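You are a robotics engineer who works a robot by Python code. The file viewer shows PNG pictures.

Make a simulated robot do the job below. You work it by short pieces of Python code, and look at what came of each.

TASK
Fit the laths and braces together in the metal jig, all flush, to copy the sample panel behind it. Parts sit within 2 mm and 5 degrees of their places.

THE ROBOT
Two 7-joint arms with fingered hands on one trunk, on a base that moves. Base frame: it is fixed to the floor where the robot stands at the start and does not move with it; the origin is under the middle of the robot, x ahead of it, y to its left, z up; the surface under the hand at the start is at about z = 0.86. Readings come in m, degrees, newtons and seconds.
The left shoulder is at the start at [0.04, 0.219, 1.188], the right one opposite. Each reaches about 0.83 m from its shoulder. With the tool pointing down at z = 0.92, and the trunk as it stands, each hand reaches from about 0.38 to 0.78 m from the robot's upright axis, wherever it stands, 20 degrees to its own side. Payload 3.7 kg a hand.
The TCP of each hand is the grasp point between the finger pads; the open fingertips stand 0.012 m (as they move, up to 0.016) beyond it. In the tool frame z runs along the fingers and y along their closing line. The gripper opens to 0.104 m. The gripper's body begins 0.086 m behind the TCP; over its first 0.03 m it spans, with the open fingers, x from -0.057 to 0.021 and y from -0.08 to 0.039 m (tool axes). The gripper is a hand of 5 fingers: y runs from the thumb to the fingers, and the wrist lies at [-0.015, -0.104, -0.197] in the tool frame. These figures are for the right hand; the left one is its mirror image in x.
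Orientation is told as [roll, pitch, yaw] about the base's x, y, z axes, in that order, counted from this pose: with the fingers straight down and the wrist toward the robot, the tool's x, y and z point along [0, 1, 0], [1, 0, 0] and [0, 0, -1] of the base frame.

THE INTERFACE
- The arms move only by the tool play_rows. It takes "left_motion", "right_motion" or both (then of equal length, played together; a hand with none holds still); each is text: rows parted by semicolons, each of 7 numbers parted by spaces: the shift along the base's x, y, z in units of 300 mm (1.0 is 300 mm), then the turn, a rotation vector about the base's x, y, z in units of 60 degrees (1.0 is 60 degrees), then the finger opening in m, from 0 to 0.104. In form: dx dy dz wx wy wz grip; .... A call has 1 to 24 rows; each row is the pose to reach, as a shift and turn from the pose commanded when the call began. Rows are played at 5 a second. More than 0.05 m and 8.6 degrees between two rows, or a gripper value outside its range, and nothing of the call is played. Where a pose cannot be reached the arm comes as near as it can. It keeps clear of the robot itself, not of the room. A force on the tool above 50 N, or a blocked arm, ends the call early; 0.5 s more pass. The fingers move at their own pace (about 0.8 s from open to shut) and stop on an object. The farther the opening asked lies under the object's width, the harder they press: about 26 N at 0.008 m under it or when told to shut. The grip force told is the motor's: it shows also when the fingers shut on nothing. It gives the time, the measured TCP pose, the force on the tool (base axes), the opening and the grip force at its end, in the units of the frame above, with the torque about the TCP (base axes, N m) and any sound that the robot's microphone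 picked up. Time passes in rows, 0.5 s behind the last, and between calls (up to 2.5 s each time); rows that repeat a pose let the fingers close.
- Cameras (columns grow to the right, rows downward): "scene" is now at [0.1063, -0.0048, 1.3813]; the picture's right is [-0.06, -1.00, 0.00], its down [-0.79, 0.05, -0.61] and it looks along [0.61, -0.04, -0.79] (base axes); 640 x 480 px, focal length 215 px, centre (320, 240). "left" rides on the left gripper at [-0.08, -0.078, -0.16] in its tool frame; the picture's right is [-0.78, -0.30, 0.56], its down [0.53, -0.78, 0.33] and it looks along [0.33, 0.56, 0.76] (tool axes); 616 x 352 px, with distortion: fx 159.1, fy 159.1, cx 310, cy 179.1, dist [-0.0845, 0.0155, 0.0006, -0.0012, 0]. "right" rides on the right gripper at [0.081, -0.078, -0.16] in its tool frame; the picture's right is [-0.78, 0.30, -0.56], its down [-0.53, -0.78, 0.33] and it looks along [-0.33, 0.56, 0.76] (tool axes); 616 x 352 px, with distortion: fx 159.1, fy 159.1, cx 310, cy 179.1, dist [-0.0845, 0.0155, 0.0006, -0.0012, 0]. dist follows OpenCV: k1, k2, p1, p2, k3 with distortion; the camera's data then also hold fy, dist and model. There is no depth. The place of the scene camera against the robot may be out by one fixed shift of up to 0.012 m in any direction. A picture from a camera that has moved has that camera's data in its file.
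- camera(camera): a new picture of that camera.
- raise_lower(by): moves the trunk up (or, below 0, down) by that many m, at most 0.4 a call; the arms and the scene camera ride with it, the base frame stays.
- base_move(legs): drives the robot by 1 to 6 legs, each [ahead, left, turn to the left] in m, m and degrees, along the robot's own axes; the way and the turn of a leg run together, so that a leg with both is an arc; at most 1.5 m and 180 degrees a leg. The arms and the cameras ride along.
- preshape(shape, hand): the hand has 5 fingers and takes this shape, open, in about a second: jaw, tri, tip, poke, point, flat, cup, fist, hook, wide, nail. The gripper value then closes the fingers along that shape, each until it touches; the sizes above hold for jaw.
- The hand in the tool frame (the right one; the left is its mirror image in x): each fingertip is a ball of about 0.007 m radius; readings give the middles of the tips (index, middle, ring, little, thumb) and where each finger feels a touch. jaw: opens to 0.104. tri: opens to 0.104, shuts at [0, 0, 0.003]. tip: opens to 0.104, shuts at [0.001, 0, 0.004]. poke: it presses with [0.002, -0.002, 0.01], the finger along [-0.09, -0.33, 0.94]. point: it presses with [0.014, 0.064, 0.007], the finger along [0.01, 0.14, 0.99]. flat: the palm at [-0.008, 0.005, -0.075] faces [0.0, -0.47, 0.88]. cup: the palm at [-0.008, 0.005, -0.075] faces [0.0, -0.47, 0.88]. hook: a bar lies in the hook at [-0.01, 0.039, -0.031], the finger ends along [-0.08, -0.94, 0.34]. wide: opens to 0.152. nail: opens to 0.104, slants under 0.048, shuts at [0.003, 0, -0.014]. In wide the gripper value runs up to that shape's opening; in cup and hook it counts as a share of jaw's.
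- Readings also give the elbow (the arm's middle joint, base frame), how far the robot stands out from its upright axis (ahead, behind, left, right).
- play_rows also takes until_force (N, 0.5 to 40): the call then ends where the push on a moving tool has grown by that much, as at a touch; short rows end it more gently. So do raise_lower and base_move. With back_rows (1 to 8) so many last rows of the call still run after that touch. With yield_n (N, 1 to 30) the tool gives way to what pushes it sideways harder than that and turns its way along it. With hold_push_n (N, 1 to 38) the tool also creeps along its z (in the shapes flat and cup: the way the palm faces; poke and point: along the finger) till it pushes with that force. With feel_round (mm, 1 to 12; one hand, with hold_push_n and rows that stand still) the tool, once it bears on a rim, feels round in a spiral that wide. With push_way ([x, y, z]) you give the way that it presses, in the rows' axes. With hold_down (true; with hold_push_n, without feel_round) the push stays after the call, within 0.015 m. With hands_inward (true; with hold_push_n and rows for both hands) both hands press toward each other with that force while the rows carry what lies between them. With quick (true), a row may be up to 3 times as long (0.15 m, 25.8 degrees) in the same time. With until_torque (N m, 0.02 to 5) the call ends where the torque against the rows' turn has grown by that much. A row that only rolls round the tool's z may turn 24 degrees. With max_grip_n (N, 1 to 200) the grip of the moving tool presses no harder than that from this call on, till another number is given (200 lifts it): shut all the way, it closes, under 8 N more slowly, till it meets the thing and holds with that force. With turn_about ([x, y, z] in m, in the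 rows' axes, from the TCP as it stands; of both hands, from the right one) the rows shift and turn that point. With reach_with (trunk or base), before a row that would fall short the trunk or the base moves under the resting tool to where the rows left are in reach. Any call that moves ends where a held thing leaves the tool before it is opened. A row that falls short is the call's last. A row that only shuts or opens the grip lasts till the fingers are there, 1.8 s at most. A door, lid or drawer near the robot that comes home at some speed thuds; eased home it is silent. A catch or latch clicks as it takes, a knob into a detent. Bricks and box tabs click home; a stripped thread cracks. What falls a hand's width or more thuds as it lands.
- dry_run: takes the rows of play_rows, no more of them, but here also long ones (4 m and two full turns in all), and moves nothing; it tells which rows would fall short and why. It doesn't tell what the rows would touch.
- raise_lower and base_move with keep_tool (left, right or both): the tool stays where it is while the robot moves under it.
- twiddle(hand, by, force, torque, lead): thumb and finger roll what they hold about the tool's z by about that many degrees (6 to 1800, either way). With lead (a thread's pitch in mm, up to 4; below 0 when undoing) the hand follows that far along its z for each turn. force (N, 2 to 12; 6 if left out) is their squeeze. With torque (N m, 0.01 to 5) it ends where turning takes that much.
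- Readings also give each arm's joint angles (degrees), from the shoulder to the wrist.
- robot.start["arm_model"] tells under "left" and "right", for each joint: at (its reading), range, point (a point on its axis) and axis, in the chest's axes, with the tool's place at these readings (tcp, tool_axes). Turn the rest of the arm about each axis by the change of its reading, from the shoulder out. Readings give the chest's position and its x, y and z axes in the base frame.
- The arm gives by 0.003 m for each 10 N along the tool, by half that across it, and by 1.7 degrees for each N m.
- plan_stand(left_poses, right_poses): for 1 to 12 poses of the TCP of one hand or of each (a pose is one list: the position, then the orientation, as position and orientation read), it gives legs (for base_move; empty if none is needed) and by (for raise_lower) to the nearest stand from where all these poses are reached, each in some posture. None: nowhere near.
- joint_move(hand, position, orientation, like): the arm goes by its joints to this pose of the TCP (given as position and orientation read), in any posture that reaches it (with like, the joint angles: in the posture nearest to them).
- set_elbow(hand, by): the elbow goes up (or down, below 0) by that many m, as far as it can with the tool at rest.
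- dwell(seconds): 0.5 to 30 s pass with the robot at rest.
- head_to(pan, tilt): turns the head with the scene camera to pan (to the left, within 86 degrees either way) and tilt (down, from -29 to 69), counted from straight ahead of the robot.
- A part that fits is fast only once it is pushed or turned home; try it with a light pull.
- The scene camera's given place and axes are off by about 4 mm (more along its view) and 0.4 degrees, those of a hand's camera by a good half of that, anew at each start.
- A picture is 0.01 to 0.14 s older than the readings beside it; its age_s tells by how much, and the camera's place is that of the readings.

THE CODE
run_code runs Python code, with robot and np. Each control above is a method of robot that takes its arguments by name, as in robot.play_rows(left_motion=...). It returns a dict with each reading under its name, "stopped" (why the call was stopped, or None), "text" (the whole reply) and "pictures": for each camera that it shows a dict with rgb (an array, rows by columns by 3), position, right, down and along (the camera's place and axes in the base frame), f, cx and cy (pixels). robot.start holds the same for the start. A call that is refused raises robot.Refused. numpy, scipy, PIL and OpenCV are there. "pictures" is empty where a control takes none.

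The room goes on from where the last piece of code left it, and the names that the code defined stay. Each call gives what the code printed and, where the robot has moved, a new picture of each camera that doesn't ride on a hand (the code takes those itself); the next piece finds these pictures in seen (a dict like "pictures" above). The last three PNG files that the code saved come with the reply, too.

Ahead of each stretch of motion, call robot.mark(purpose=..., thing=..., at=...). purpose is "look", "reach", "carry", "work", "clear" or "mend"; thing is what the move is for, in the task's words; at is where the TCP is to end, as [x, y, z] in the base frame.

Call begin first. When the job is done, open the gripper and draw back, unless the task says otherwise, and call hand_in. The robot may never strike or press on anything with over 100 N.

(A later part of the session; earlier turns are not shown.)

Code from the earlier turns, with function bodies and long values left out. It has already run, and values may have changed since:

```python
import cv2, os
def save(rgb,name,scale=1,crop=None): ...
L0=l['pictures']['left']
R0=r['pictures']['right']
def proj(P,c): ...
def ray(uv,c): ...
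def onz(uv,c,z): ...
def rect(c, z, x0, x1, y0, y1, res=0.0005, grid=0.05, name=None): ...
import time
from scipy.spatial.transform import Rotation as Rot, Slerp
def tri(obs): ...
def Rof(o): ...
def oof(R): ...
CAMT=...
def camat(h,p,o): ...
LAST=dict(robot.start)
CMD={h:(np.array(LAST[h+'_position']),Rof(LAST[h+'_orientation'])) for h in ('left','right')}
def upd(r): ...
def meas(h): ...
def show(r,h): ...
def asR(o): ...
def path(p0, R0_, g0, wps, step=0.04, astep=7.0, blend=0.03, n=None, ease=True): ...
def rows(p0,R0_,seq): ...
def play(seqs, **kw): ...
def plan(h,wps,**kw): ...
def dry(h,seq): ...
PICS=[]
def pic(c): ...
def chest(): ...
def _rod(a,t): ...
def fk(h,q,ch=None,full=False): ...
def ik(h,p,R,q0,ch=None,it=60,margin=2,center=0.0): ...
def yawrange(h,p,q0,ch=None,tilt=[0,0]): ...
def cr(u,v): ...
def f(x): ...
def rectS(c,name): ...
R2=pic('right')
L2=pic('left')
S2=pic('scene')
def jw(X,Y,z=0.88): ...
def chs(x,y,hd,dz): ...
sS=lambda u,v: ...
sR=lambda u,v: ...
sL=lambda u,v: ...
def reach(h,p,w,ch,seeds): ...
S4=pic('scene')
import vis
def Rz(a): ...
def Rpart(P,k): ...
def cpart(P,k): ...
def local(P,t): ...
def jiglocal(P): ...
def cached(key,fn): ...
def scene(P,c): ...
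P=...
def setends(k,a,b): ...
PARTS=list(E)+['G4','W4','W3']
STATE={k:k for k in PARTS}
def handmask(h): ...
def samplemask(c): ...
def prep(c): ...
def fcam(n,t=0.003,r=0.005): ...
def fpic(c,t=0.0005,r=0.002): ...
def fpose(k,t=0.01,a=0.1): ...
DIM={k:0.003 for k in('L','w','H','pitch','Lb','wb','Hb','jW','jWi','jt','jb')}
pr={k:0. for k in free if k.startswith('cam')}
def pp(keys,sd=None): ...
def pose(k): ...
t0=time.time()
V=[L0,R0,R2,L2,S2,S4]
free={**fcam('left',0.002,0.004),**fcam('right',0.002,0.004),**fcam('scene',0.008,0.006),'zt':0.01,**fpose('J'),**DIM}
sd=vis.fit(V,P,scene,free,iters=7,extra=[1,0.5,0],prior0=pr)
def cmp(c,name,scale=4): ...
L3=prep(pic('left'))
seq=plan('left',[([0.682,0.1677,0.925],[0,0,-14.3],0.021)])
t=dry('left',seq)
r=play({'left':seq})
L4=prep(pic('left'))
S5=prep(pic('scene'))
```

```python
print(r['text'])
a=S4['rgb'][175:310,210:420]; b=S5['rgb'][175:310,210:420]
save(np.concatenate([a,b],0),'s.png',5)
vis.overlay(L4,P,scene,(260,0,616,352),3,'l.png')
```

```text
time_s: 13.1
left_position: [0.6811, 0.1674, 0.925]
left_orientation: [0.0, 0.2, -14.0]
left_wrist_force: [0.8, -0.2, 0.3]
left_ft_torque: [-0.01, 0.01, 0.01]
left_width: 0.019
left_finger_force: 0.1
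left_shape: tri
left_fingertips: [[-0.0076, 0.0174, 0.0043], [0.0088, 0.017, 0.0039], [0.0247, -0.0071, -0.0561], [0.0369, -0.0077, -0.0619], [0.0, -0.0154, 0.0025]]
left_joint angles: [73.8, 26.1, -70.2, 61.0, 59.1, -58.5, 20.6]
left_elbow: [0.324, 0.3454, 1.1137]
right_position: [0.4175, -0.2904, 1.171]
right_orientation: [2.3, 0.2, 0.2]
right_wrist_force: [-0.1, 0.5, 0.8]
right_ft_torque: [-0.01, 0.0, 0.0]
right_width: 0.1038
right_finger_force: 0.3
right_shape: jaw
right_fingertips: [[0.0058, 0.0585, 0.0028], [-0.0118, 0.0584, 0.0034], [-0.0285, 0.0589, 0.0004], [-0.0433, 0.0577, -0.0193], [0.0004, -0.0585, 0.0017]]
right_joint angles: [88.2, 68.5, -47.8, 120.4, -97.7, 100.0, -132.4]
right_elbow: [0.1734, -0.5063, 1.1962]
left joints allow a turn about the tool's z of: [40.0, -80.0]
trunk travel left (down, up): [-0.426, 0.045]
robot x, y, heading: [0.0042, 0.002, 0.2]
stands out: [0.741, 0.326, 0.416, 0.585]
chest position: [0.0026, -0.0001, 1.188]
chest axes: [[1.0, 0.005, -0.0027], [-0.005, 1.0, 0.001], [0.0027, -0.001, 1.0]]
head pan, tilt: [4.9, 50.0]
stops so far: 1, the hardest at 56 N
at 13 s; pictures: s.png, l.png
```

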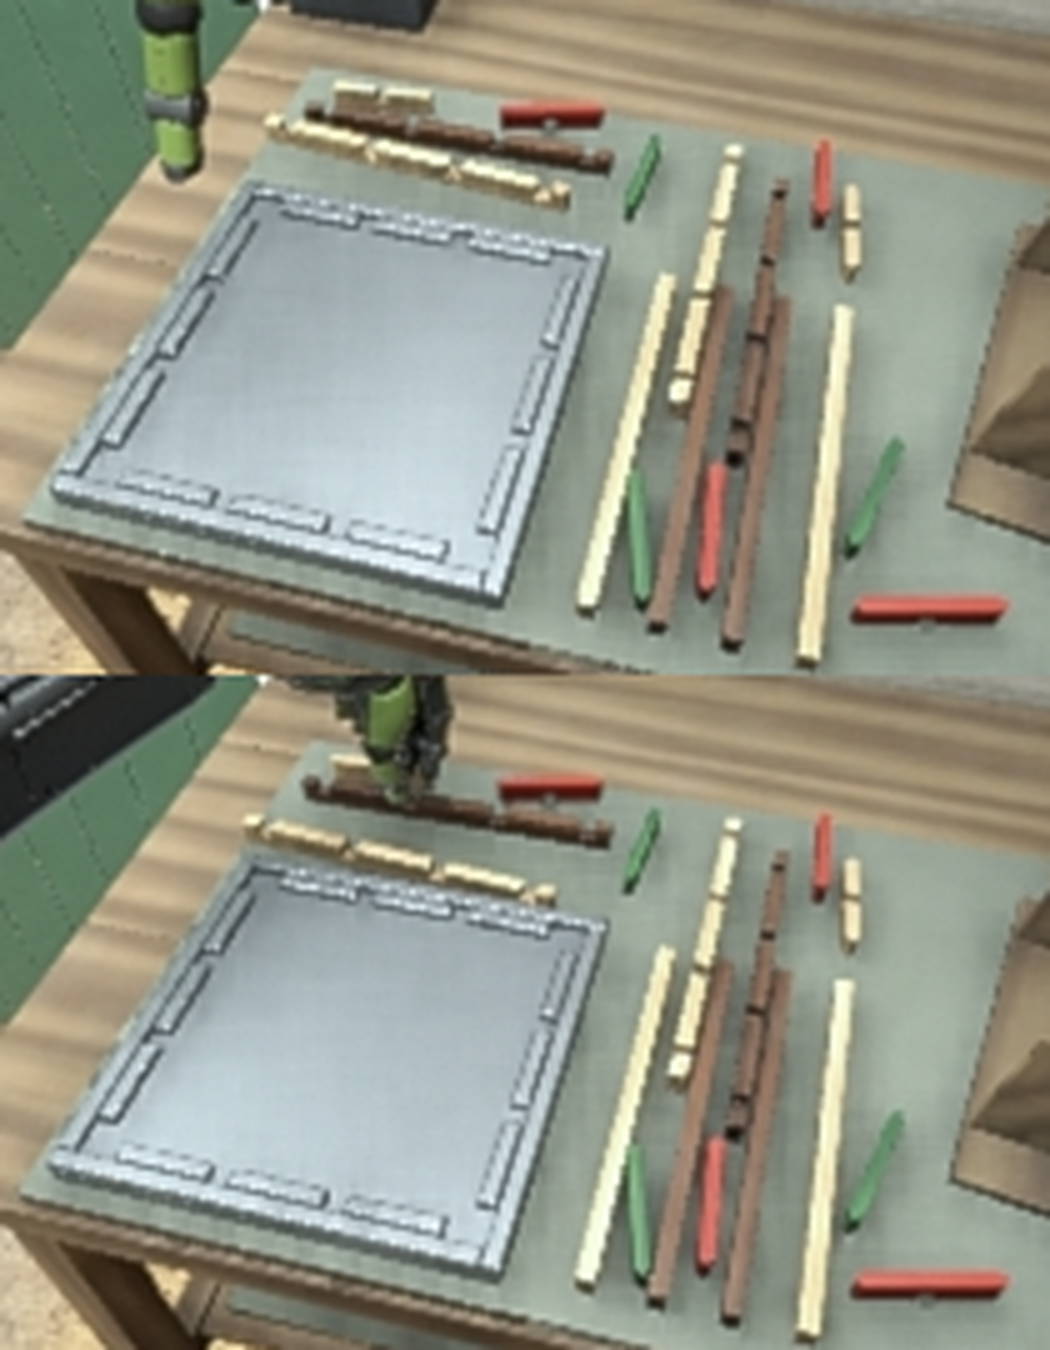

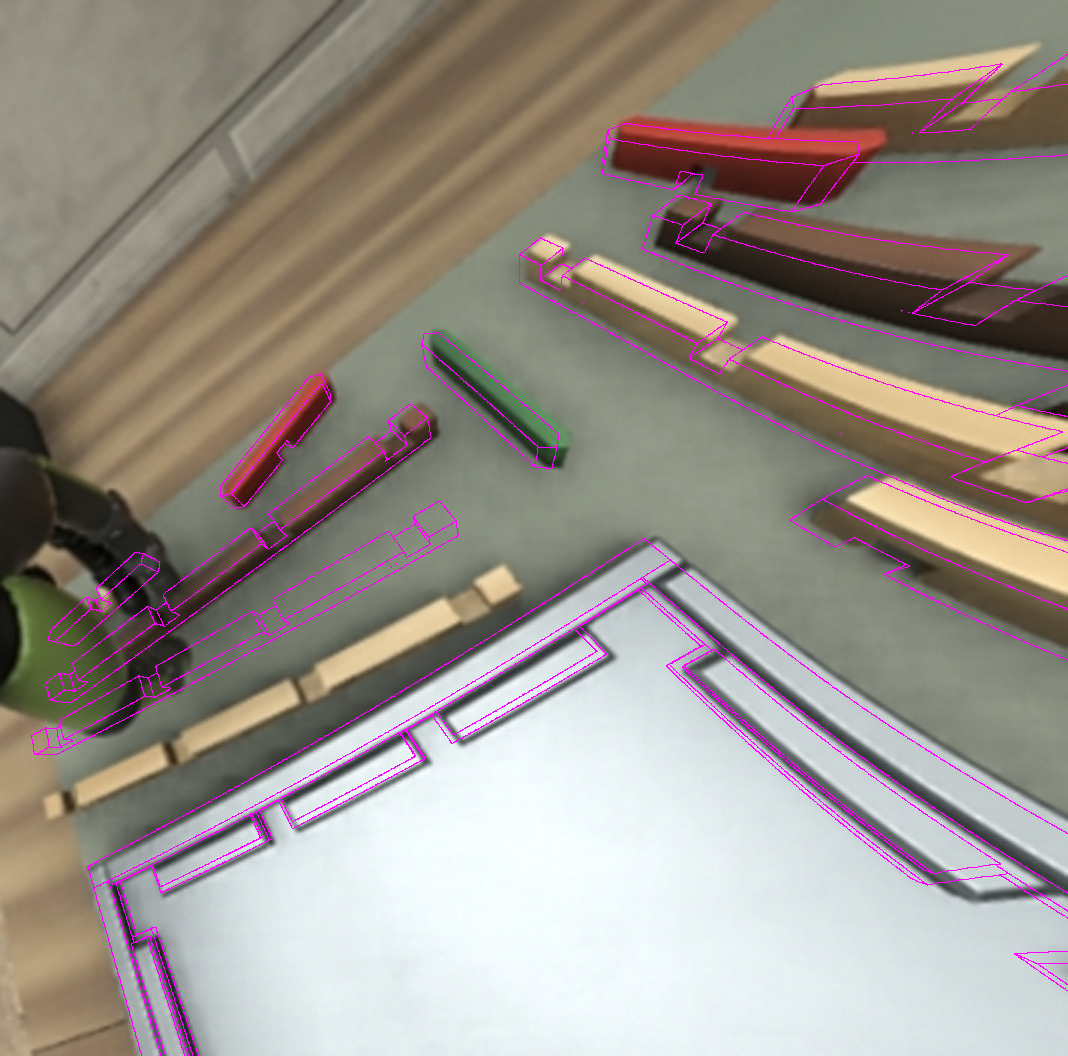

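```python
def handmask(h,c=None):
    m=np.ones((352,616),np.uint8)
    body=[(281,150),(258,146),(245,150),(198,186),(168,210),(135,208),(98,222),(0,234),(0,352),(190,352),(206,310),(226,288),(245,272),(260,239),(275,246),(296,249),(308,242),(312,222),(300,206),(283,188),(284,172)]
    if h=='right': body=[(620-u,v) for u,v in body]
    cv2.fillPoly(m,[np.array(body,np.int32)],0)
    tp=c['tips']; p,R=c['tcp']; uv=proj(p+tp@R.T,c)
    sx=(lambda u:u) if h=='left' else (lambda u:620-u)
    I=lambda a:(int(round(a[0])),int(round(a[1])))
    for i in(0,1):
        mid=np.array([sx(297.),171.]) if i==0 else np.array([sx(290.),184.])
        mid=mid+(uv[i]-([sx(315.7),195] if i==0 else [sx(305.8),201.5]))*0.55
        cv2.line(m,(sx(272),160+10*i),I(mid),0,21); cv2.line(m,I(mid),I(uv[i]+[0,1]),0,19)
    cv2.line(m,(sx(300),231),I(uv[4]+[0,1]),0,21); cv2.line(m,(sx(275),215),(sx(297),int(round(uv[4][1]))+9),0,36)
    return m
def prep(c):
    c['id']=[i for i,d in enumerate(PICS) if d is c][0]; c.setdefault('state',dict(STATE))
    c['mask']=samplemask(c)
    if c['name']!='scene':
        c.setdefault('tips',np.array(LAST[c['name']+'_fingertips'])); c['mask']=c['mask']*handmask(c['name'],c)
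    else:
        for h in('left','right'):
            p,R,pts,_=fk(h,LAST[h+'_joint angles'],full=True); p,R=meas(h); tp=p+np.array(LAST[h+'_fingertips'])@R.T; palm=p+R@[0.01*(1 if h=='left' else -1),-0.015,-0.085]
            segs=[(t,palm+(t-p)*0.8,0.014) for t in tp]+[(palm,pts[5],0.05),(pts[5],pts[3],0.065),(pts[3],pts[1],0.08),(p+R@CAMT[h]['p'],pts[6],0.035)]
            for a,b,rad in segs:
                for t in np.linspace(0,1,12):
                    q=a+(b-a)*t; d=(q-c['position'])@c['along']
                    if d>0.05:
                        uv=proj(q,c); cv2.circle(c['mask'],(int(uv[0]),int(uv[1])),int(c['f']*rad/d*(1+0.3*np.linalg.norm(uv-[320,240])/c['f']))+1,0,-1)
    return c
L3['tips']=np.array([[-0.0086,0.0272,0.0043],[0.0078,0.0269,0.004],[0.0247,-0.0071,-0.0561],[0.0365,-0.0076,-0.0621],[-0.0005,-0.0281,0.0034]])
STATE['B3']='B3b'
for c in(L4,S5): c['state']=dict(STATE)
for c in(L3,L4,S5): prep(c)
L4f=vis.fixed(L4,P); setends('B3b',onz(np.array([277.,269.]),L4f,0.884),onz(np.array([430.,192.]),L4f,0.884)); print(pose('B3b'))
save(np.concatenate([c['rgb'][120:290,220:400]*(0.5+0.5*c['mask'][120:290,220:400,None]) for c in(L3,L4)],1),'l.png',3)
t0=time.time()
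for c in(L3,L4): vis.fit([c],P,scene,{**fpic(c,0.003,0.003),**(fpose('B3b') if c is L4 else {})},iters=5,extra=[2,1.5,1,0.5,0])
pp([k for k in P if k.startswith(('pic10','pic11'))]); print(pose('B3b'),time.time()-t0)
```

```text
('B3b', np.float64(0.6482), np.float64(0.1721), -103.94)
it 0 cost [52.5] step 0.00217
it 4 cost [38.7] step 0.00012
it 0 cost [81.6] step 0.01245
it 4 cost [33.5] step 0.00109
{'pic10_0': 1.83, 'pic10_1': 0.38, 'pic10_2': -0.7, 'pic10_3': 0.29, 'pic10_4': 0.88, 'pic10_5': -2.27, 'pic11_0': 3.54, 'pic11_1': 0.79, 'pic11_2': -1.17, 'pic11_3': 1.64, 'pic11_4': 3.67, 'pic11_5': 0.99}
('B3b', 0.6516, 0.1746, -104.09) 9.527519226074219
at 13 s; pictures: l.png
```

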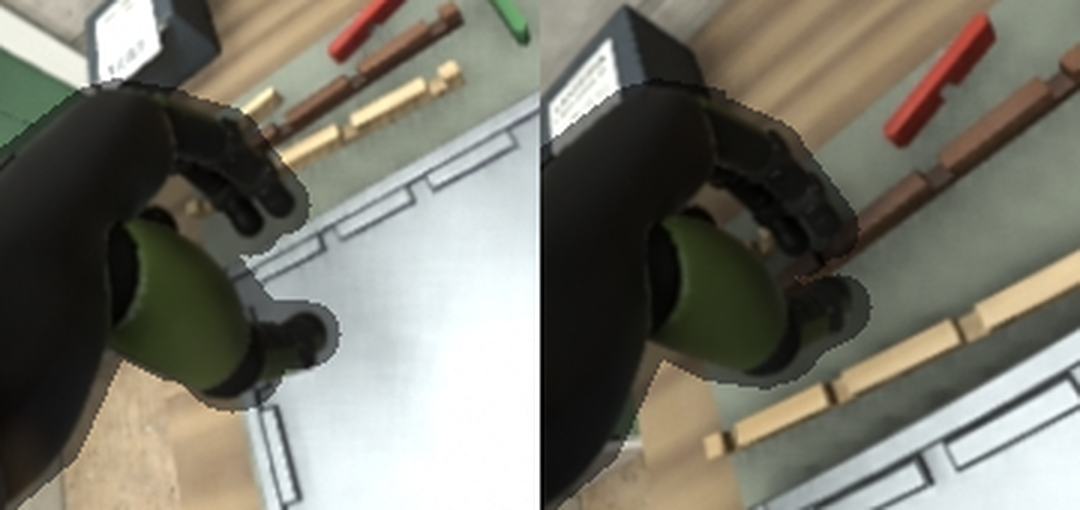

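```python
t0=time.time()
V=[R0,R2,L2,S4,L3,L4,S5]
free={**fcam('left',0.002,0.004),**fcam('right',0.002,0.004),**fcam('scene',0.008,0.006),'zt':0.01,**fpose('J'),**DIM,**fpose('B3b')}
for k in PARTS: free.update(fpose(k))
for c in V: free.update(fpic(c,0.0005,0.0015))
sd=vis.fit(V,P,scene,free,iters=6,prior0=pr); print(time.time()-t0)
pp(list(DIM)+['zt'],sd); pp([k for k in free if k.startswith('cam')]); pp([k for k in free if k.startswith('pic')])
print([pose(k) for k in ['J','B3b']+PARTS])
o=L4['last']; save(np.clip(np.concatenate([o['I'],o['synth']],1),0,255),'l.png',2)
```

```text
it 0 cost [33.8, 44.8, 37.6, 51.8, 38.7, 33.1, 57.3] step 0.00663
it 5 cost [34.5, 46.2, 38.3, 53.6, 34.2, 28.1, 54.9] step 0.00132
51.552194595336914
{'L': (232.67, 0.52), 'w': (10.26, 0.03), 'H': (17.25, 0.06), 'pitch': (66.24, 0.15), 'Lb': (78.22, 0.21), 'wb': (7.98, 0.05), 'Hb': (17.3, 0.07), 'jW': (253.66, 0.56), 'jWi': (231.4, 0.51), 'jt': (12.93, 0.12), 'jb': (10.84, 0.03), 'nw': (10.9, 0.08), 'nb': (8.42, 0.14), 'jh': (5.44, 0.09), 'jhb': (4.05, 0.1), 'jc': (2.29, 0.02), 'jg': (10.28, 0.05), 'zt': (869.71, 1.61)}
{'cam_left_0': 1.13, 'cam_left_1': -0.63, 'cam_left_2': 3.6, 'cam_left_3': -0.53, 'cam_left_4': -1.81, 'cam_left_5': 3.62, 'cam_right_0': 1.78, 'cam_right_1': -2.35, 'cam_right_2': -1.51, 'cam_right_3': -2.56, 'cam_right_4': -2.3, 'cam_right_5': -1.75, 'cam_scene_0': -9.05, 'cam_scene_1': -0.49, 'cam_scene_2': -5.14, 'cam_scene_3': 2.56, 'cam_scene_4': 1.86, 'cam_scene_5': 1.24}
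{'pic2_0': -0.2, 'pic2_1': 0.22, 'pic2_2': 0.54, 'pic2_3': -0.68, 'pic2_4': 1.03, 'pic2_5': 0.23, 'pic5_0': 0.3, 'pic5_1': -0.18, 'pic5_2': -0.36, 'pic5_3': 0.69, 'pic5_4': -0.49, 'pic5_5': -0.16, 'pic6_0': -0.53, 'pic6_1': -0.16, 'pic6_2': -0.34, 'pic6_3': -0.34, 'pic6_4': -0.73, 'pic6_5': 0.05, 'pic9_0': -0.22, 'pic9_1': -0.0, 'pic9_2': 0.05, 'pic9_3': 0.03, 'pic9_4': -0.15, 'pic9_5': 0.08, 'pic10_0': 0.19, 'pic10_1': -0.01, 'pic10_2': 0.15, 'pic10_3': -0.07, 'pic10_4': -0.19, 'pic10_5': -1.96, 'pic11_0': 0.49, 'pic11_1': 0.03, 'pic11_2': -0.0, 'pic11_3': 1.12, 'pic11_4': 0.78, 'pic11_5': 1.65, 'pic12_0': 0.21, 'pic12_1': 0.03, 'pic12_2': -0.04, 'pic12_3': -0.06, 'pic12_4': -0.01, 'pic12_5': -0.22}
[('J', 0.4924, 0.1714, -9.16), ('B3b', 0.6471, 0.1748, -104.05), ('B3', 0.6776, 0.168, -104.19), ('B4', 0.7064, 0.1421, -98.97), ('B1', 0.5912, -0.0413, -9.37), ('B2', 0.5594, -0.0737, -9.11), ('U1', 0.4605, 0.0035, -9.14), ('U2', 0.4546, -0.0331, -9.16), ('U3', 0.4486, -0.0698, -9.18), ('U4', 0.4425, -0.1062, -9.05), ('W1', 0.747, 0.2039, -94.55), ('W2', 0.6322, -0.1359, -5.05), ('R1', 0.737, 0.0748, -84.36), ('R2', 0.6798, -0.1206, -5.58), ('R3', 0.3973, -0.0416, -4.42), ('R4', 0.3609, -0.1517, -84.86), ('G1', 0.6753, 0.0044, -13.22), ('G2', 0.3892, -0.003, 5.6), ('G3', 0.4268, -0.1309, -24.29), ('G4', 0.3269, -0.2538, 13.72), ('W4', 0.3327, -0.3184, 13.12), ('W3', 0.6762, -0.3162, -94.63)]
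at 13 s; pictures: l.png
```

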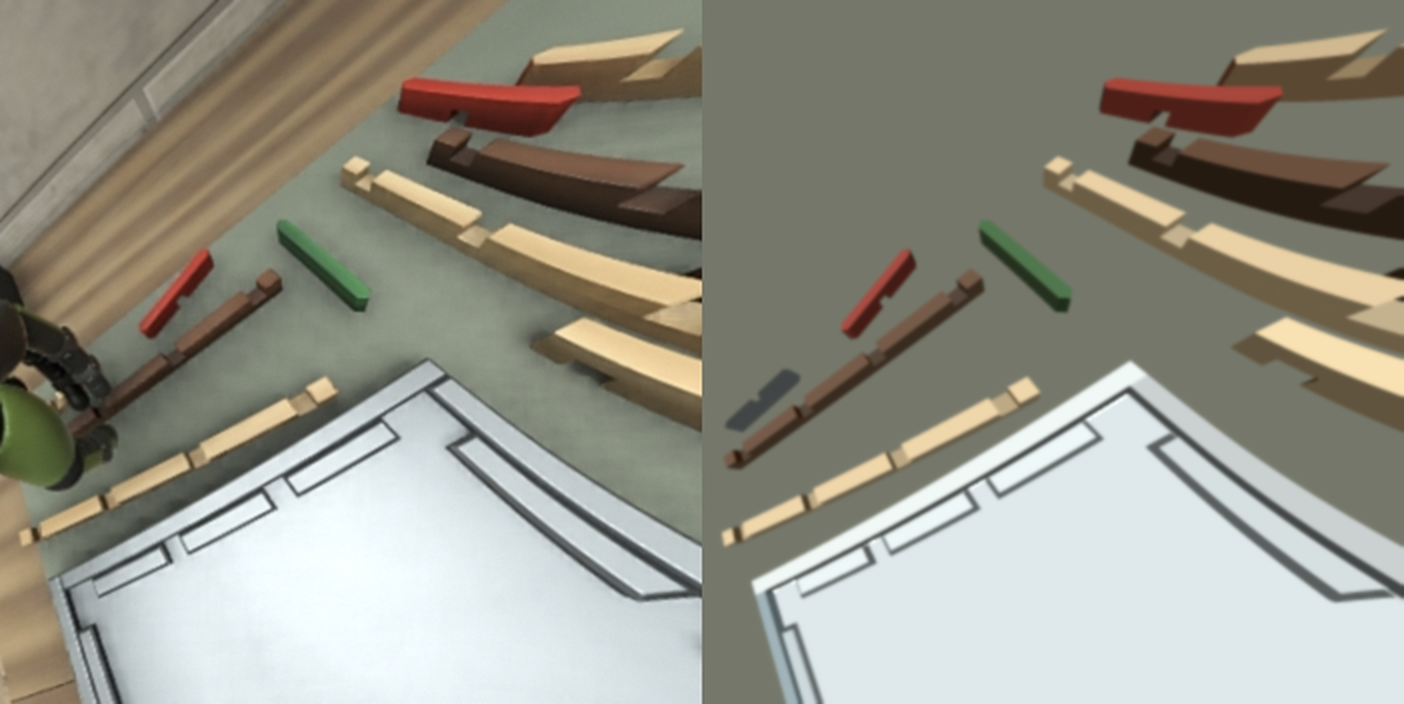

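```python
def sync(h='left'): CMD[h]=meas(h)
def go(h,wps,check=True,**kw):
    pk={k:kw.pop(k) for k in('step','astep','blend','n','ease') if k in kw}
    seq=plan(h,wps,**pk)
    if check:
        t=dry(h,seq); assert 'every row is in reach' in t,t
    return play({h:seq},**kw)
print(CMD['left'][0],meas('left')[0],oof(CMD['left'][1]))
robot.mark(purpose='reach',thing='dark lower lath',at=[0.7064,0.1421,0.885])
r=go('left',[([0.7064,0.1421,0.908],[0,0,-9.0],0.022)],step=0.02)
L5=prep(pic('left')); vis.overlay(L5,P,scene,(250,90,450,290),5,'l.png')
```

```text
[0.682  0.1677 0.925 ] [0.6811 0.1674 0.925 ] [  0.    0.  -14.3]
t 14.2 stop None left [0.706, 0.1427, 0.9087] [0.1, 0.2, -8.8] F [-1.0, 0.6, 0.6] T [0.0, 0.0, 0.01] w 0.02 gf 0.1 q [74.4, 17.4, -71.1, 49.2, 55.1, -56.1, 24.3] {}
at 14 s; pictures: scene, l.png
```

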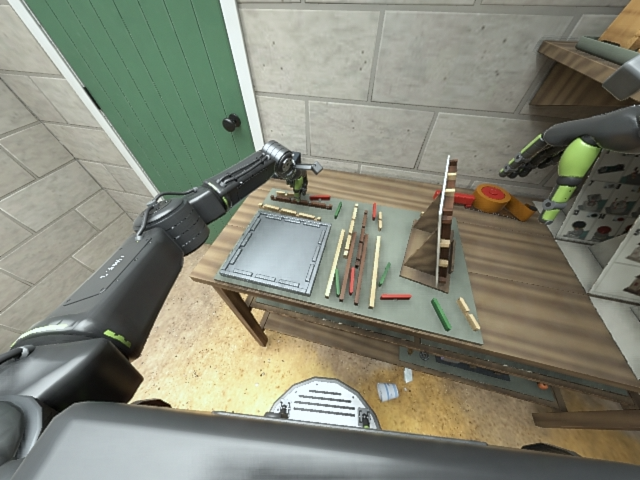

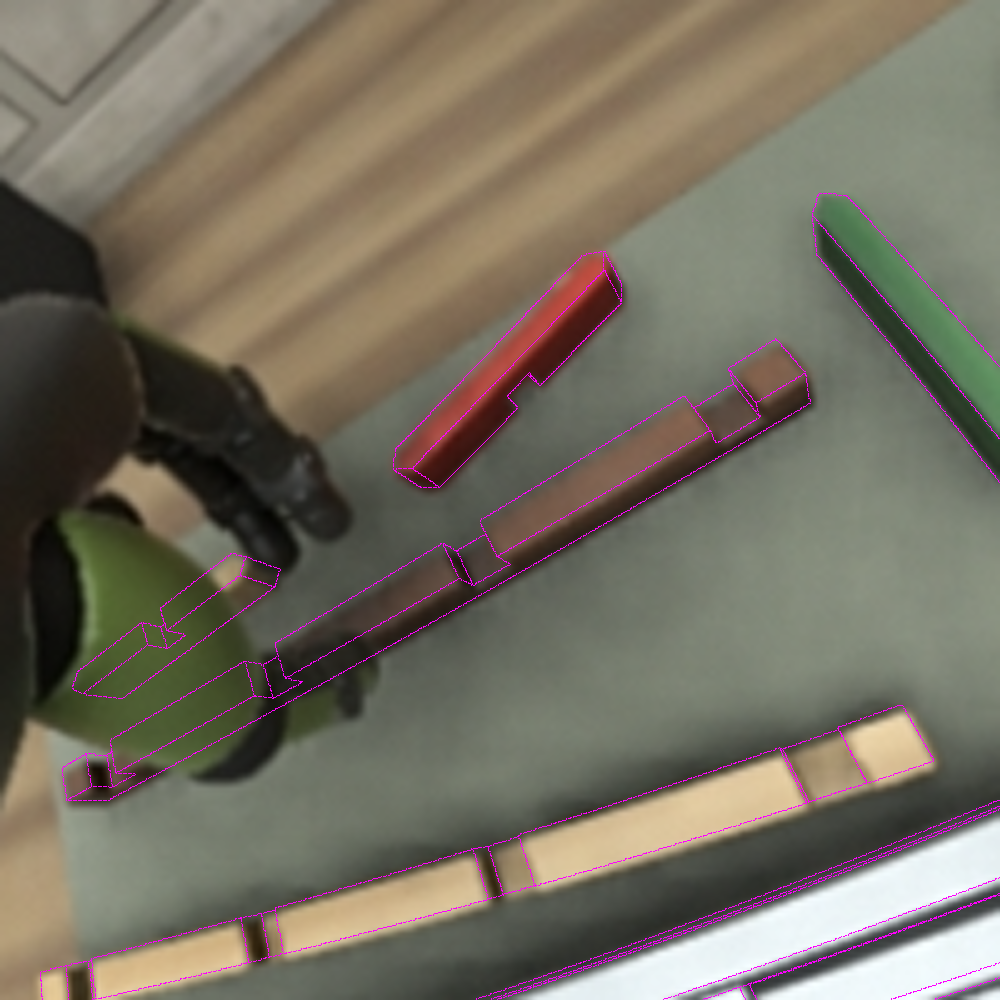

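```python
r=go('left',[([0.7064,0.1421,0.872],[0,0,-9.0],0.022)],step=0.003,ease=False,until_force=2.5); print(r['text'][-700:])
L6=prep(pic('left')); vis.overlay(L6,P,scene,(250,130,400,260),6,'l.png'); print(r['left_fingertips'])
```

```text
t 16.8 stop stopped in row 11 (left hand): the force on the tool changed by as much as was asked; the commanded pose now lies on the row's line, as far along as the tool got left [0.7073, 0.142, 0.8845] [0.0, 0.1, -8.9] F [-0.2, 0.1, 1.4] T [-0.01, 0.02, 0.01] w 0.0215 gf 0.1 q [72.5, 16.3, -71.1, 46.6, 54.4, -53.3, 23.4] {'left_touch': [[-0.013, 0.019, 0.0121], None, None, None, [-0.0021, -0.0221, 0.0115]]}
433, 0.0577, -0.0193], [0.0004, -0.0585, 0.0017]]
right_joint angles: [88.3, 68.3, -47.8, 120.2, -97.7, 100.1, -132.5]
right_elbow: [0.1713, -0.5065, 1.197]
left joints allow a turn about the tool's z of: [30.0, -50.0]
trunk travel left (down, up): [-0.425, 0.047]
robot x, y, heading: [0.0042, 0.002, 0.2]
stands out: [0.767, 0.326, 0.363, 0.585]
chest position: [0.0035, 0.0002, 1.1864]
chest axes: [[1.0, 0.0049, -0.0027], [-0.0049, 1.0, 0.0011], [0.0027, -0.0011, 1.0]]
head pan, tilt: [4.9, 50.0]
stops so far: 1, the hardest at 56 N
stopped in row 11 (left hand): the force on the tool changed by as much as was asked; the commanded pose now lies on the row's line, as far along as the tool got
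[[-0.0079, 0.017, 0.0039], [0.009, 0.0187, 0.004], [0.0247, -0.0071, -0.0561], [0.0369, -0.0077, -0.0619], [0.0, -0.0189, 0.0033]]
at 17 s; pictures: scene, l.png
```

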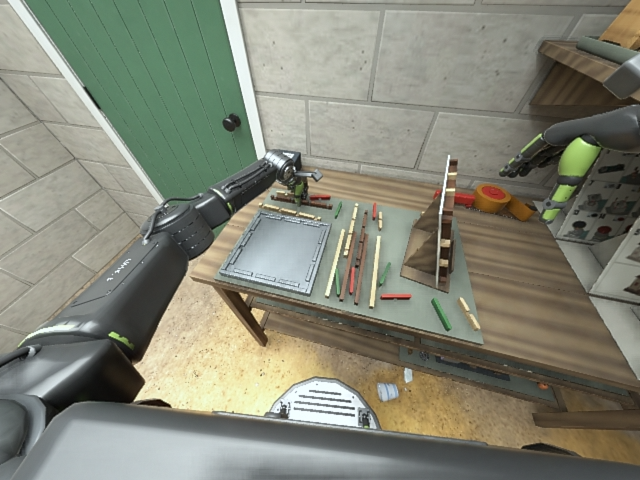

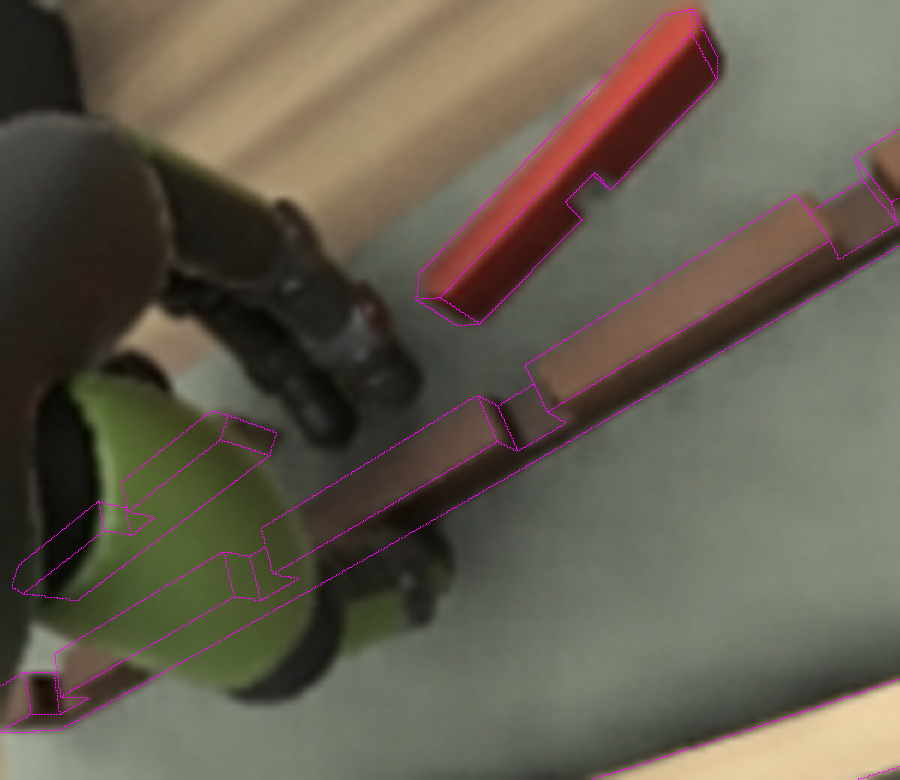

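```python
t0=time.time()
V=[R2,L2,S5,L3,L4,L5,L6]
def joint(V,inst,iters=3,dims=True,jig=True):
    free={**fcam('left',0.002,0.004),**fcam('right',0.002,0.004),**fcam('scene',0.008,0.006),'zt':0.0003,**(fpose('J') if jig else {}),**(DIM if dims else {})}
    for k in inst: free.update(fpose(k))
    for c in V: free.update(fpic(c,0.0004,0.0015))
    sd=vis.fit(V,P,scene,free,iters=iters,prior0={**pr,'zt':0.8725},gain=1.1)
    pp((list(DIM) if dims else [])+['zt']); pp([k for k in free if k.startswith('cam')]); print([pose(k) for k in ['J']+list(inst)]); return sd
sd=joint(V,PARTS+['B3b'],4); print(time.time()-t0)
pp([k for k in sd if k.startswith('pic1')])
sync(); 
x,y=P['B4_x'],P['B4_y']
r=go('left',[([x,y,0.8885],[0,0,-9.0],0.019)],n=1,check=False) if False else None
seq=plan('left',[([x,y,0.8885],[0,0,-9.0],0.018)],n=1)+[(np.array([x,y,0.8885]),Rof([0,0,-9]),0.0)]*2
r=play({'left':seq},max_grip_n=10); print(r['left_fingertips'])
L7=prep(pic('left')); vis.overlay(L7,P,scene,(250,110,450,260),5,'l.png')
```

```text
it 0 cost [46.2, 38.3, 54.9, 34.2, 28.1, 66.9, 95.5] step 0.00298
it 3 cost [46.5, 39.2, 54.6, 35.2, 28.8, 40.3, 58.1] step 0.00098
{'L': 231.85, 'w': 10.15, 'H': 17.3, 'pitch': 66.04, 'Lb': 77.9, 'wb': 7.92, 'Hb': 17.33, 'jW': 253.21, 'jWi': 230.79, 'jt': 13.68, 'jb': 11.1, 'nw': 10.95, 'nb': 8.24, 'jh': 3.98, 'jhb': 3.18, 'jc': 2.54, 'jg': 9.86, 'zt': 872.43}
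{'cam_left_0': 0.06, 'cam_left_1': -0.73, 'cam_left_2': 1.82, 'cam_left_3': -0.09, 'cam_left_4': -0.17, 'cam_left_5': 4.74, 'cam_right_0': 1.76, 'cam_right_1': -2.7, 'cam_right_2': -2.43, 'cam_right_3': -2.75, 'cam_right_4': -2.8, 'cam_right_5': -0.18, 'cam_scene_0': -9.79, 'cam_scene_1': -1.45, 'cam_scene_2': -5.95, 'cam_scene_3': 2.3, 'cam_scene_4': 2.89, 'cam_scene_5': 2.05}
[('J', 0.4915, 0.1711, -9.23), ('B3', 0.6759, 0.1674, -104.14), ('B4', 0.7045, 0.1413, -99.01), ('B1', 0.5896, -0.0411, -9.44), ('B2', 0.558, -0.0734, -9.21), ('U1', 0.4595, 0.0037, -9.21), ('U2', 0.4535, -0.0328, -9.24), ('U3', 0.4474, -0.0693, -9.23), ('U4', 0.4413, -0.1057, -9.1), ('W1', 0.7453, 0.203, -94.56), ('W2', 0.6305, -0.1355, -5.12), ('R1', 0.7349, 0.0746, -84.41), ('R2', 0.678, -0.1204, -5.68), ('R3', 0.3964, -0.0411, -4.48), ('R4', 0.3598, -0.151, -84.9), ('G1', 0.6735, 0.0043, -13.27), ('G2', 0.3882, -0.0026, 5.54), ('G3', 0.4256, -0.1303, -24.34), ('G4', 0.3258, -0.2527, 13.66), ('W4', 0.3315, -0.3172, 13.06), ('W3', 0.6742, -0.3154, -94.71), ('B3b', 0.6456, 0.1742, -104.14)]
45.338597536087036
{'pic12_0': -0.01, 'pic12_1': 0.02, 'pic12_2': 0.01, 'pic12_3': -0.04, 'pic12_4': -0.15, 'pic12_5': -0.21, 'pic10_0': -0.08, 'pic10_1': -0.22, 'pic10_2': 0.02, 'pic10_3': 0.03, 'pic10_4': -0.89, 'pic10_5': -1.7, 'pic11_0': 0.03, 'pic11_1': -0.29, 'pic11_2': 0.06, 'pic11_3': 0.49, 'pic11_4': 1.02, 'pic11_5': 1.48, 'pic13_0': 0.58, 'pic13_1': -0.23, 'pic13_2': 0.38, 'pic13_3': -0.58, 'pic13_4': 0.35, 'pic13_5': -0.6, 'pic14_0': -0.18, 'pic14_1': 0.76, 'pic14_2': 0.0, 'pic14_3': 0.82, 'pic14_4': 0.25, 'pic14_5': 0.04}
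t 19.1 stop None left [0.7036, 0.1409, 0.888] [0.1, 0.1, -8.9] F [-0.8, 0.3, -0.4] T [-0.02, -0.04, -0.02] w 0.0051 gf 10.1 q [72.5, 17.1, -71.1, 48.7, 53.9, -54.3, 24.7] {'left_mean force': [-0.12, 0.09, -0.05], 'left_touch': [[-0.0077, 0.0014, 0.0043], [0.0086, 0.0004, 0.0039], None, None, [-0.0001, -0.0096, 0.0033]], 'right_mean force': [0.5, -0.27, 0.19]}
[[-0.0083, 0.0064, 0.004], [0.0086, 0.0055, 0.0035], [0.0249, -0.0073, -0.0613], [0.0362, -0.008, -0.0663], [0.0, -0.0148, 0.0031]]
at 19 s; pictures: scene, l.png
```

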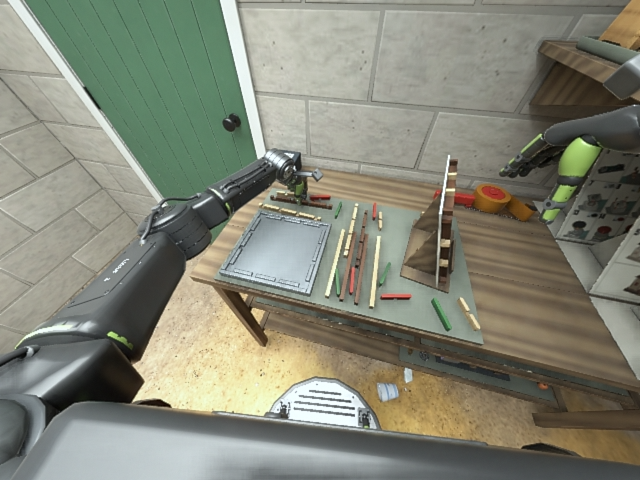

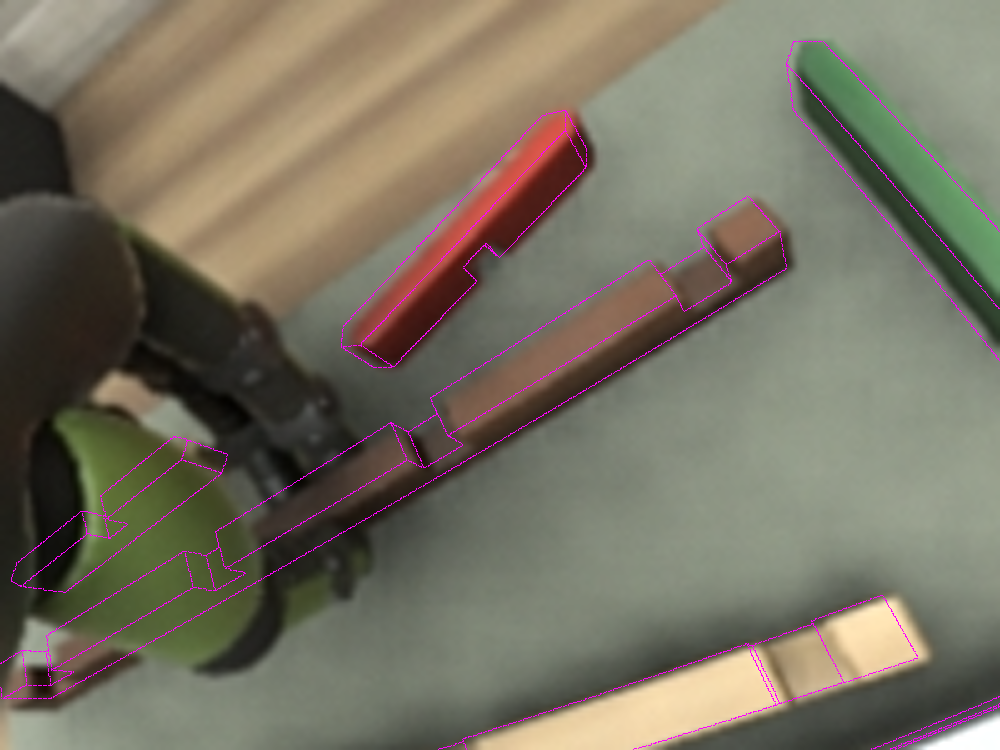

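```python
HOLD={}
def getpose(k): return cpart(P,k),Rpart(P,k)
def setpose(k,c,R):
    a,p,r_=Rot.from_matrix(R).as_euler('ZYX'); P[k+'_a'],P[k+'_p'],P[k+'_r']=float(a),float(p),float(r_)
    P[k+'_x'],P[k+'_y']=float(c[0]),float(c[1]); P[k+'_z']=0.; P[k+'_z']=float(c[2]-cpart(P,k)[2])
def tcpof(c):
    # TCP pose of a picture, with that picture's fitted correction
    p,R=c['tcp']; e=np.array([P.get('pic%d_%d'%(c['id'],i),0.) for i in range(6)]); E_=Rot.from_rotvec(e[3:]).as_matrix()
    return c['position']+e[:3]+E_@(p-c['position']),E_@R
def jpose(X,Y,da,t='B'):
    R=Rz(P['J_a']); return np.array([P['J_x'],P['J_y'],P['zt']+P['jt']+P['H']/2])+R@[X,Y,0],Rz(P['J_a']+np.radians(da))
def near(c,rad=0.16):
    p=c['tcp'][0]; return {'J'}|{k for k in c['state'].values() if k and np.hypot(P[k+'_x']-p[0],P[k+'_y']-p[1])<rad+(0.1 if k[0] in'BU' else 0)}
def lookheld(h,part,iters=5,extra=(1.2,0.6,0),sz=0.0005,sr=0.02,roi=None,focus=None,sxy=0.004):
    c=pic(h); c['id']=len(PICS)-1; k='%s@h%d'%(part,c['id']); STATE[part]=k; prep(c)
    p,R=c['tcp']; setpose(k,p+R@HOLD[h][0],R@HOLD[h][1])
    foc=(focus or near(c))|{k}
    vis.fit([c],P,scene,{**fpic(c,0.001,0.003),**fpose(k,sxy,0.05),k+'_z':sz*2,k+'_p':0.03,k+'_r':sr},iters=iters,extra=list(extra),focus=foc,gain=1.2)
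    p,R=tcpof(c); cc,RR=getpose(k); HOLD[h]=(R.T@(cc-p),R.T@RR)
    print(k,'in tool',(HOLD[h][0]*1000).round(1),'rpy',np.degrees([P[k+'_r'],P[k+'_p'],P[k+'_a']]).round(2),'pic',[round(P['pic%d_%d'%(c['id'],i)]*1000,1) for i in range(6)])
    return c,k
def nearR(Rt,R):
    return Rt if Rt[:,0]@R[:,0]>0 else Rt@Rz(np.pi)
def toolfor(h,ct,Rt,yaw):
    # tool pose that puts the held part at (ct,Rt); of the two senses the one with tool yaw nearest to yaw
    best=None
    for Rr in(Rt,Rt@Rz(np.pi)):
        R=Rr@HOLD[h][1].T; d=Rot.from_matrix(R@Rof([0,0,yaw]).T).magnitude()
        if best is None or d<best[0]: best=(d,ct-R@HOLD[h][0],R)
    return best[1],best[2]
def delta(h,k,tgt):
    # command that brings the part as seen to the target
    cc,RR=getpose(k); ct,Rt=tgt; Rt=nearR(Rt,RR); dR=Rt@RR.T; p,R=CMD[h]
    pm=tcpof(PICS[int(k.split('@h')[1])])[0]
    d=Rt.T@(cc-ct); print('part off target: along %.1f across %.1f up %.1f mm; roll,pitch,yaw'%tuple(d*1000),Rot.from_matrix(Rt.T@RR).as_rotvec(degrees=True).round(2))
    return p+(ct+dR@(pm-cc)-pm),dR@R
p,R=meas('left'); cc,RR=getpose('B4'); HOLD['left']=(R.T@(cc-p)+[0,-0.002,0],R.T@RR)
c,k=lookheld('left','B4',focus={'J','B3b','R1','G1','B1'})
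TG=jpose(-1.5*P['pitch'],0,90); pt,Rt=toolfor('left',*TG,-9); print(pt,oof(Rt))
robot.mark(purpose='carry',thing='dark lower lath',at=pt.round(4).tolist())
p0,R0_=CMD['left']
r=go('left',[(p0+[0,0,0.045],R0_,0),(pt+[0,0,0.04],Rt,0),(pt+[0,0,0.012],Rt,0)],blend=0.025)
c,k=lookheld('left','B4'); pn,Rn=delta('left',k,TG)
vis.overlay(c,P,scene,(240,70,520,320),4,'l.png')
```

```text
it 0 cost [92.1] step 0.01301
it 4 cost [49.0] step 0.00065
B4@h16 in tool [-1.1 -1.5  7.9] rpy [  0.72   0.59 -97.98] pic [0.7, 1.4, 1.2, 0.9, -2.6, -0.7]
[0.39547051 0.18781214 0.90260011] [ -0.43301835   0.67086446 -10.18303883]
t 21.8 stop None left [0.3937, 0.1894, 0.9153] [-0.4, 0.5, -10.4] F [-1.4, 0.7, 0.3] T [0.02, -0.01, -0.01] w 0.0044 gf 10.6 q [58.2, 62.5, -72.1, 136.2, 40.3, -75.0, 64.1] {'left_touch': [[-0.0089, 0.0021, 0.0044], [0.0079, 0.0005, 0.004], None, None, [-0.0004, -0.0089, 0.0027]]}
it 0 cost [84.7] step 0.0156
it 4 cost [47.5] step 0.00173
B4@h17 in tool [-0.  -2.8  6.9] rpy [  -3.99    0.27 -100.8 ] pic [1.4, 1.4, -0.4, -0.7, -0.1, 0.1]
part off target: along -3.9 across -2.2 up 13.2 mm; roll,pitch,yaw [-3.99  0.32 -1.56]
at 22 s; pictures: scene, l.png
```

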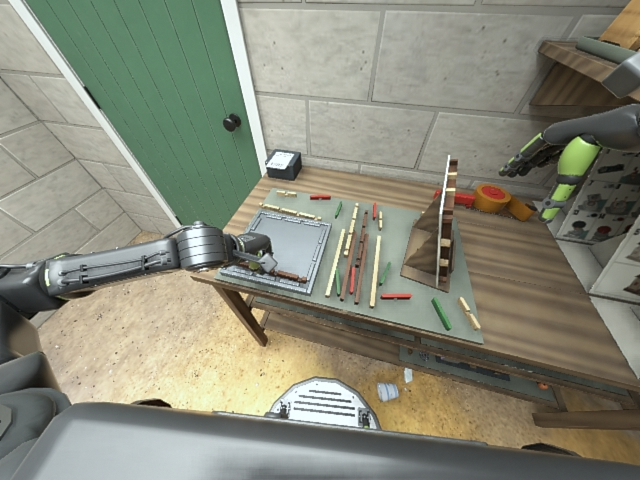

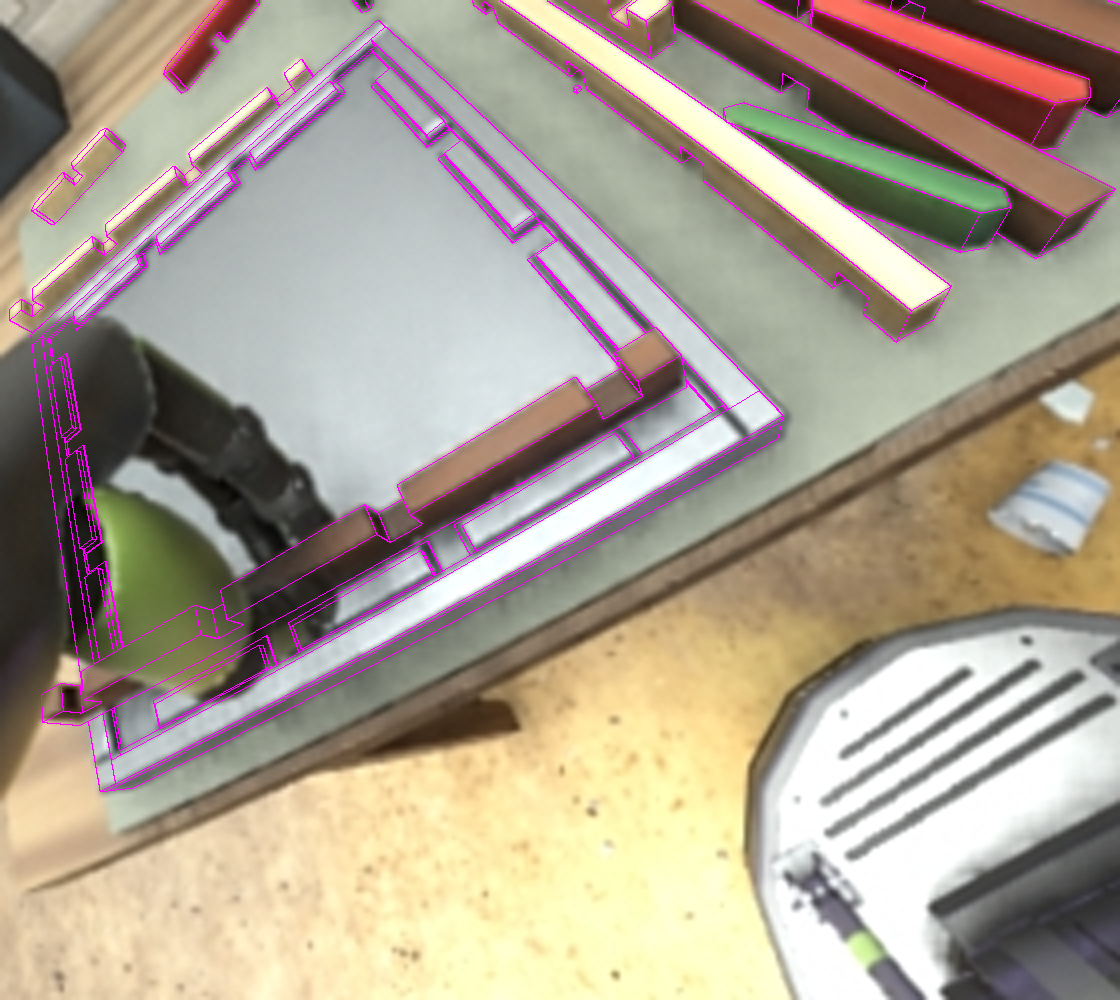

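```python
L8=c; S6=prep(pic('scene'))
free={**fpose('J'),**{n:0.002 for n in('jW','jWi','jt','jb','jh','jhb','jc','jg')},**fpose(k,0.004,0.05),k+'_z':0.001,k+'_p':0.03,k+'_r':0.05}
V=[L8,L4,L3,R2,S6,S5]
for c in V: free.update(fpic(c,0.001,0.002))
sd=vis.fit(V,P,scene,free,iters=5,gain=1.2)
pp(('jW','jWi','jt','jb','jh','jhb','jc','jg'),sd); print(pose('J')); pp([n for n in sd if n.startswith(k)],sd); pp([n for n in sd if n.startswith('pic17')])
TG=jpose(-1.5*P['pitch'],0,90); pn,Rn=delta('left',k,TG)
o=L8['last']; u0,v0=o['roi'][:2]; a=o['I'][135-v0:275-v0,max(245-u0,0):445-u0]; b=o['synth'][135-v0:275-v0,max(245-u0,0):445-u0]
save(np.clip(np.concatenate([a,b],0),0,255),'l.png',5)
```

```text
it 0 cost [44.3, 28.8, 35.2, 46.6, 59.2, 54.5] step 0.01089
it 4 cost [43.0, 28.0, 35.0, 46.4, 58.8, 54.9] step 0.00091
{'jW': (253.21, 0.06), 'jWi': (230.87, 0.05), 'jt': (13.18, 0.1), 'jb': (10.92, 0.02), 'jh': (4.74, 0.1), 'jhb': (3.32, 0.1), 'jc': (2.39, 0.02), 'jg': (9.88, 0.05)}
('J', 0.4914, 0.1711, -9.22)
{'B4@h17_x': (392.16, 0.15), 'B4@h17_y': (191.33, 0.1), 'B4@h17_a': (-1759.88, 1.8), 'B4@h17_z': (27.1, 0.3), 'B4@h17_p': (6.57, 3.75), 'B4@h17_r': (-84.49, 7.13)}
{'pic17_0': 1.37, 'pic17_1': 1.68, 'pic17_2': -0.12, 'pic17_3': -1.04, 'pic17_4': 0.51, 'pic17_5': -0.21}
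part off target: along -4.1 across -2.2 up 13.9 mm; roll,pitch,yaw [-4.84  0.44 -1.59]
at 22 s; pictures: l.png
```

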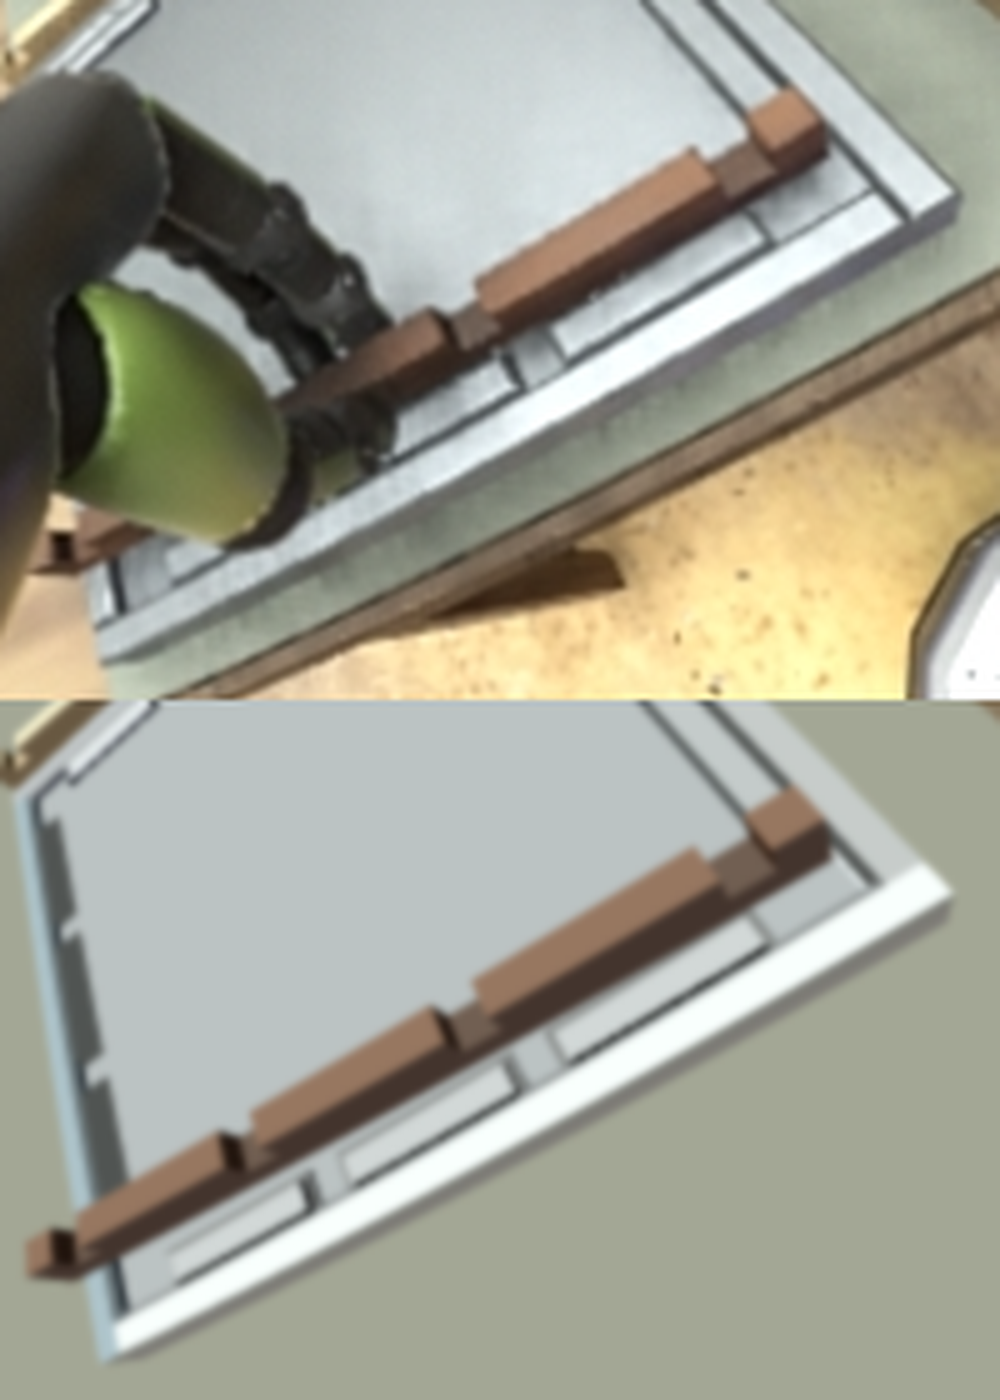

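```python
p,R=tcpof(L8); cc,RR=getpose(k); HOLD['left']=(R.T@(cc-p),R.T@RR)
r=go('left',[(pn+[0,0,0.008],Rn,0)],n=2)
c,k=lookheld('left','B4',sr=0.05); pn,Rn=delta('left',k,TG)
vis.overlay(c,P,scene,(245,135,445,275),5,'l.png')
```

```text
t 22.5 stop None left [0.3952, 0.1835, 0.909] [-0.9, -4.0, -8.5] F [-0.1, 0.5, 0.3] T [-0.06, 0.03, -0.01] w 0.0045 gf 10.0 q [54.8, 62.4, -72.9, 138.1, 31.2, -74.1, 69.1] {'left_touch': [[-0.0091, 0.0006, 0.0039], [0.0077, 0.001, 0.004], None, None, [-0.0004, -0.0097, 0.0021]]}
it 0 cost [82.9] step 0.09826
it 4 cost [41.4] step 0.00197
B4@h19 in tool [-0.1 -2.3  7.3] rpy [-5.620e+00  8.000e-02 -9.931e+01] pic [-0.4, 1.6, 0.4, 3.2, 1.5, -1.5]
part off target: along 1.5 across -0.6 up 7.7 mm; roll,pitch,yaw [-5.62  0.08 -0.08]
at 23 s; pictures: scene, l.png
```

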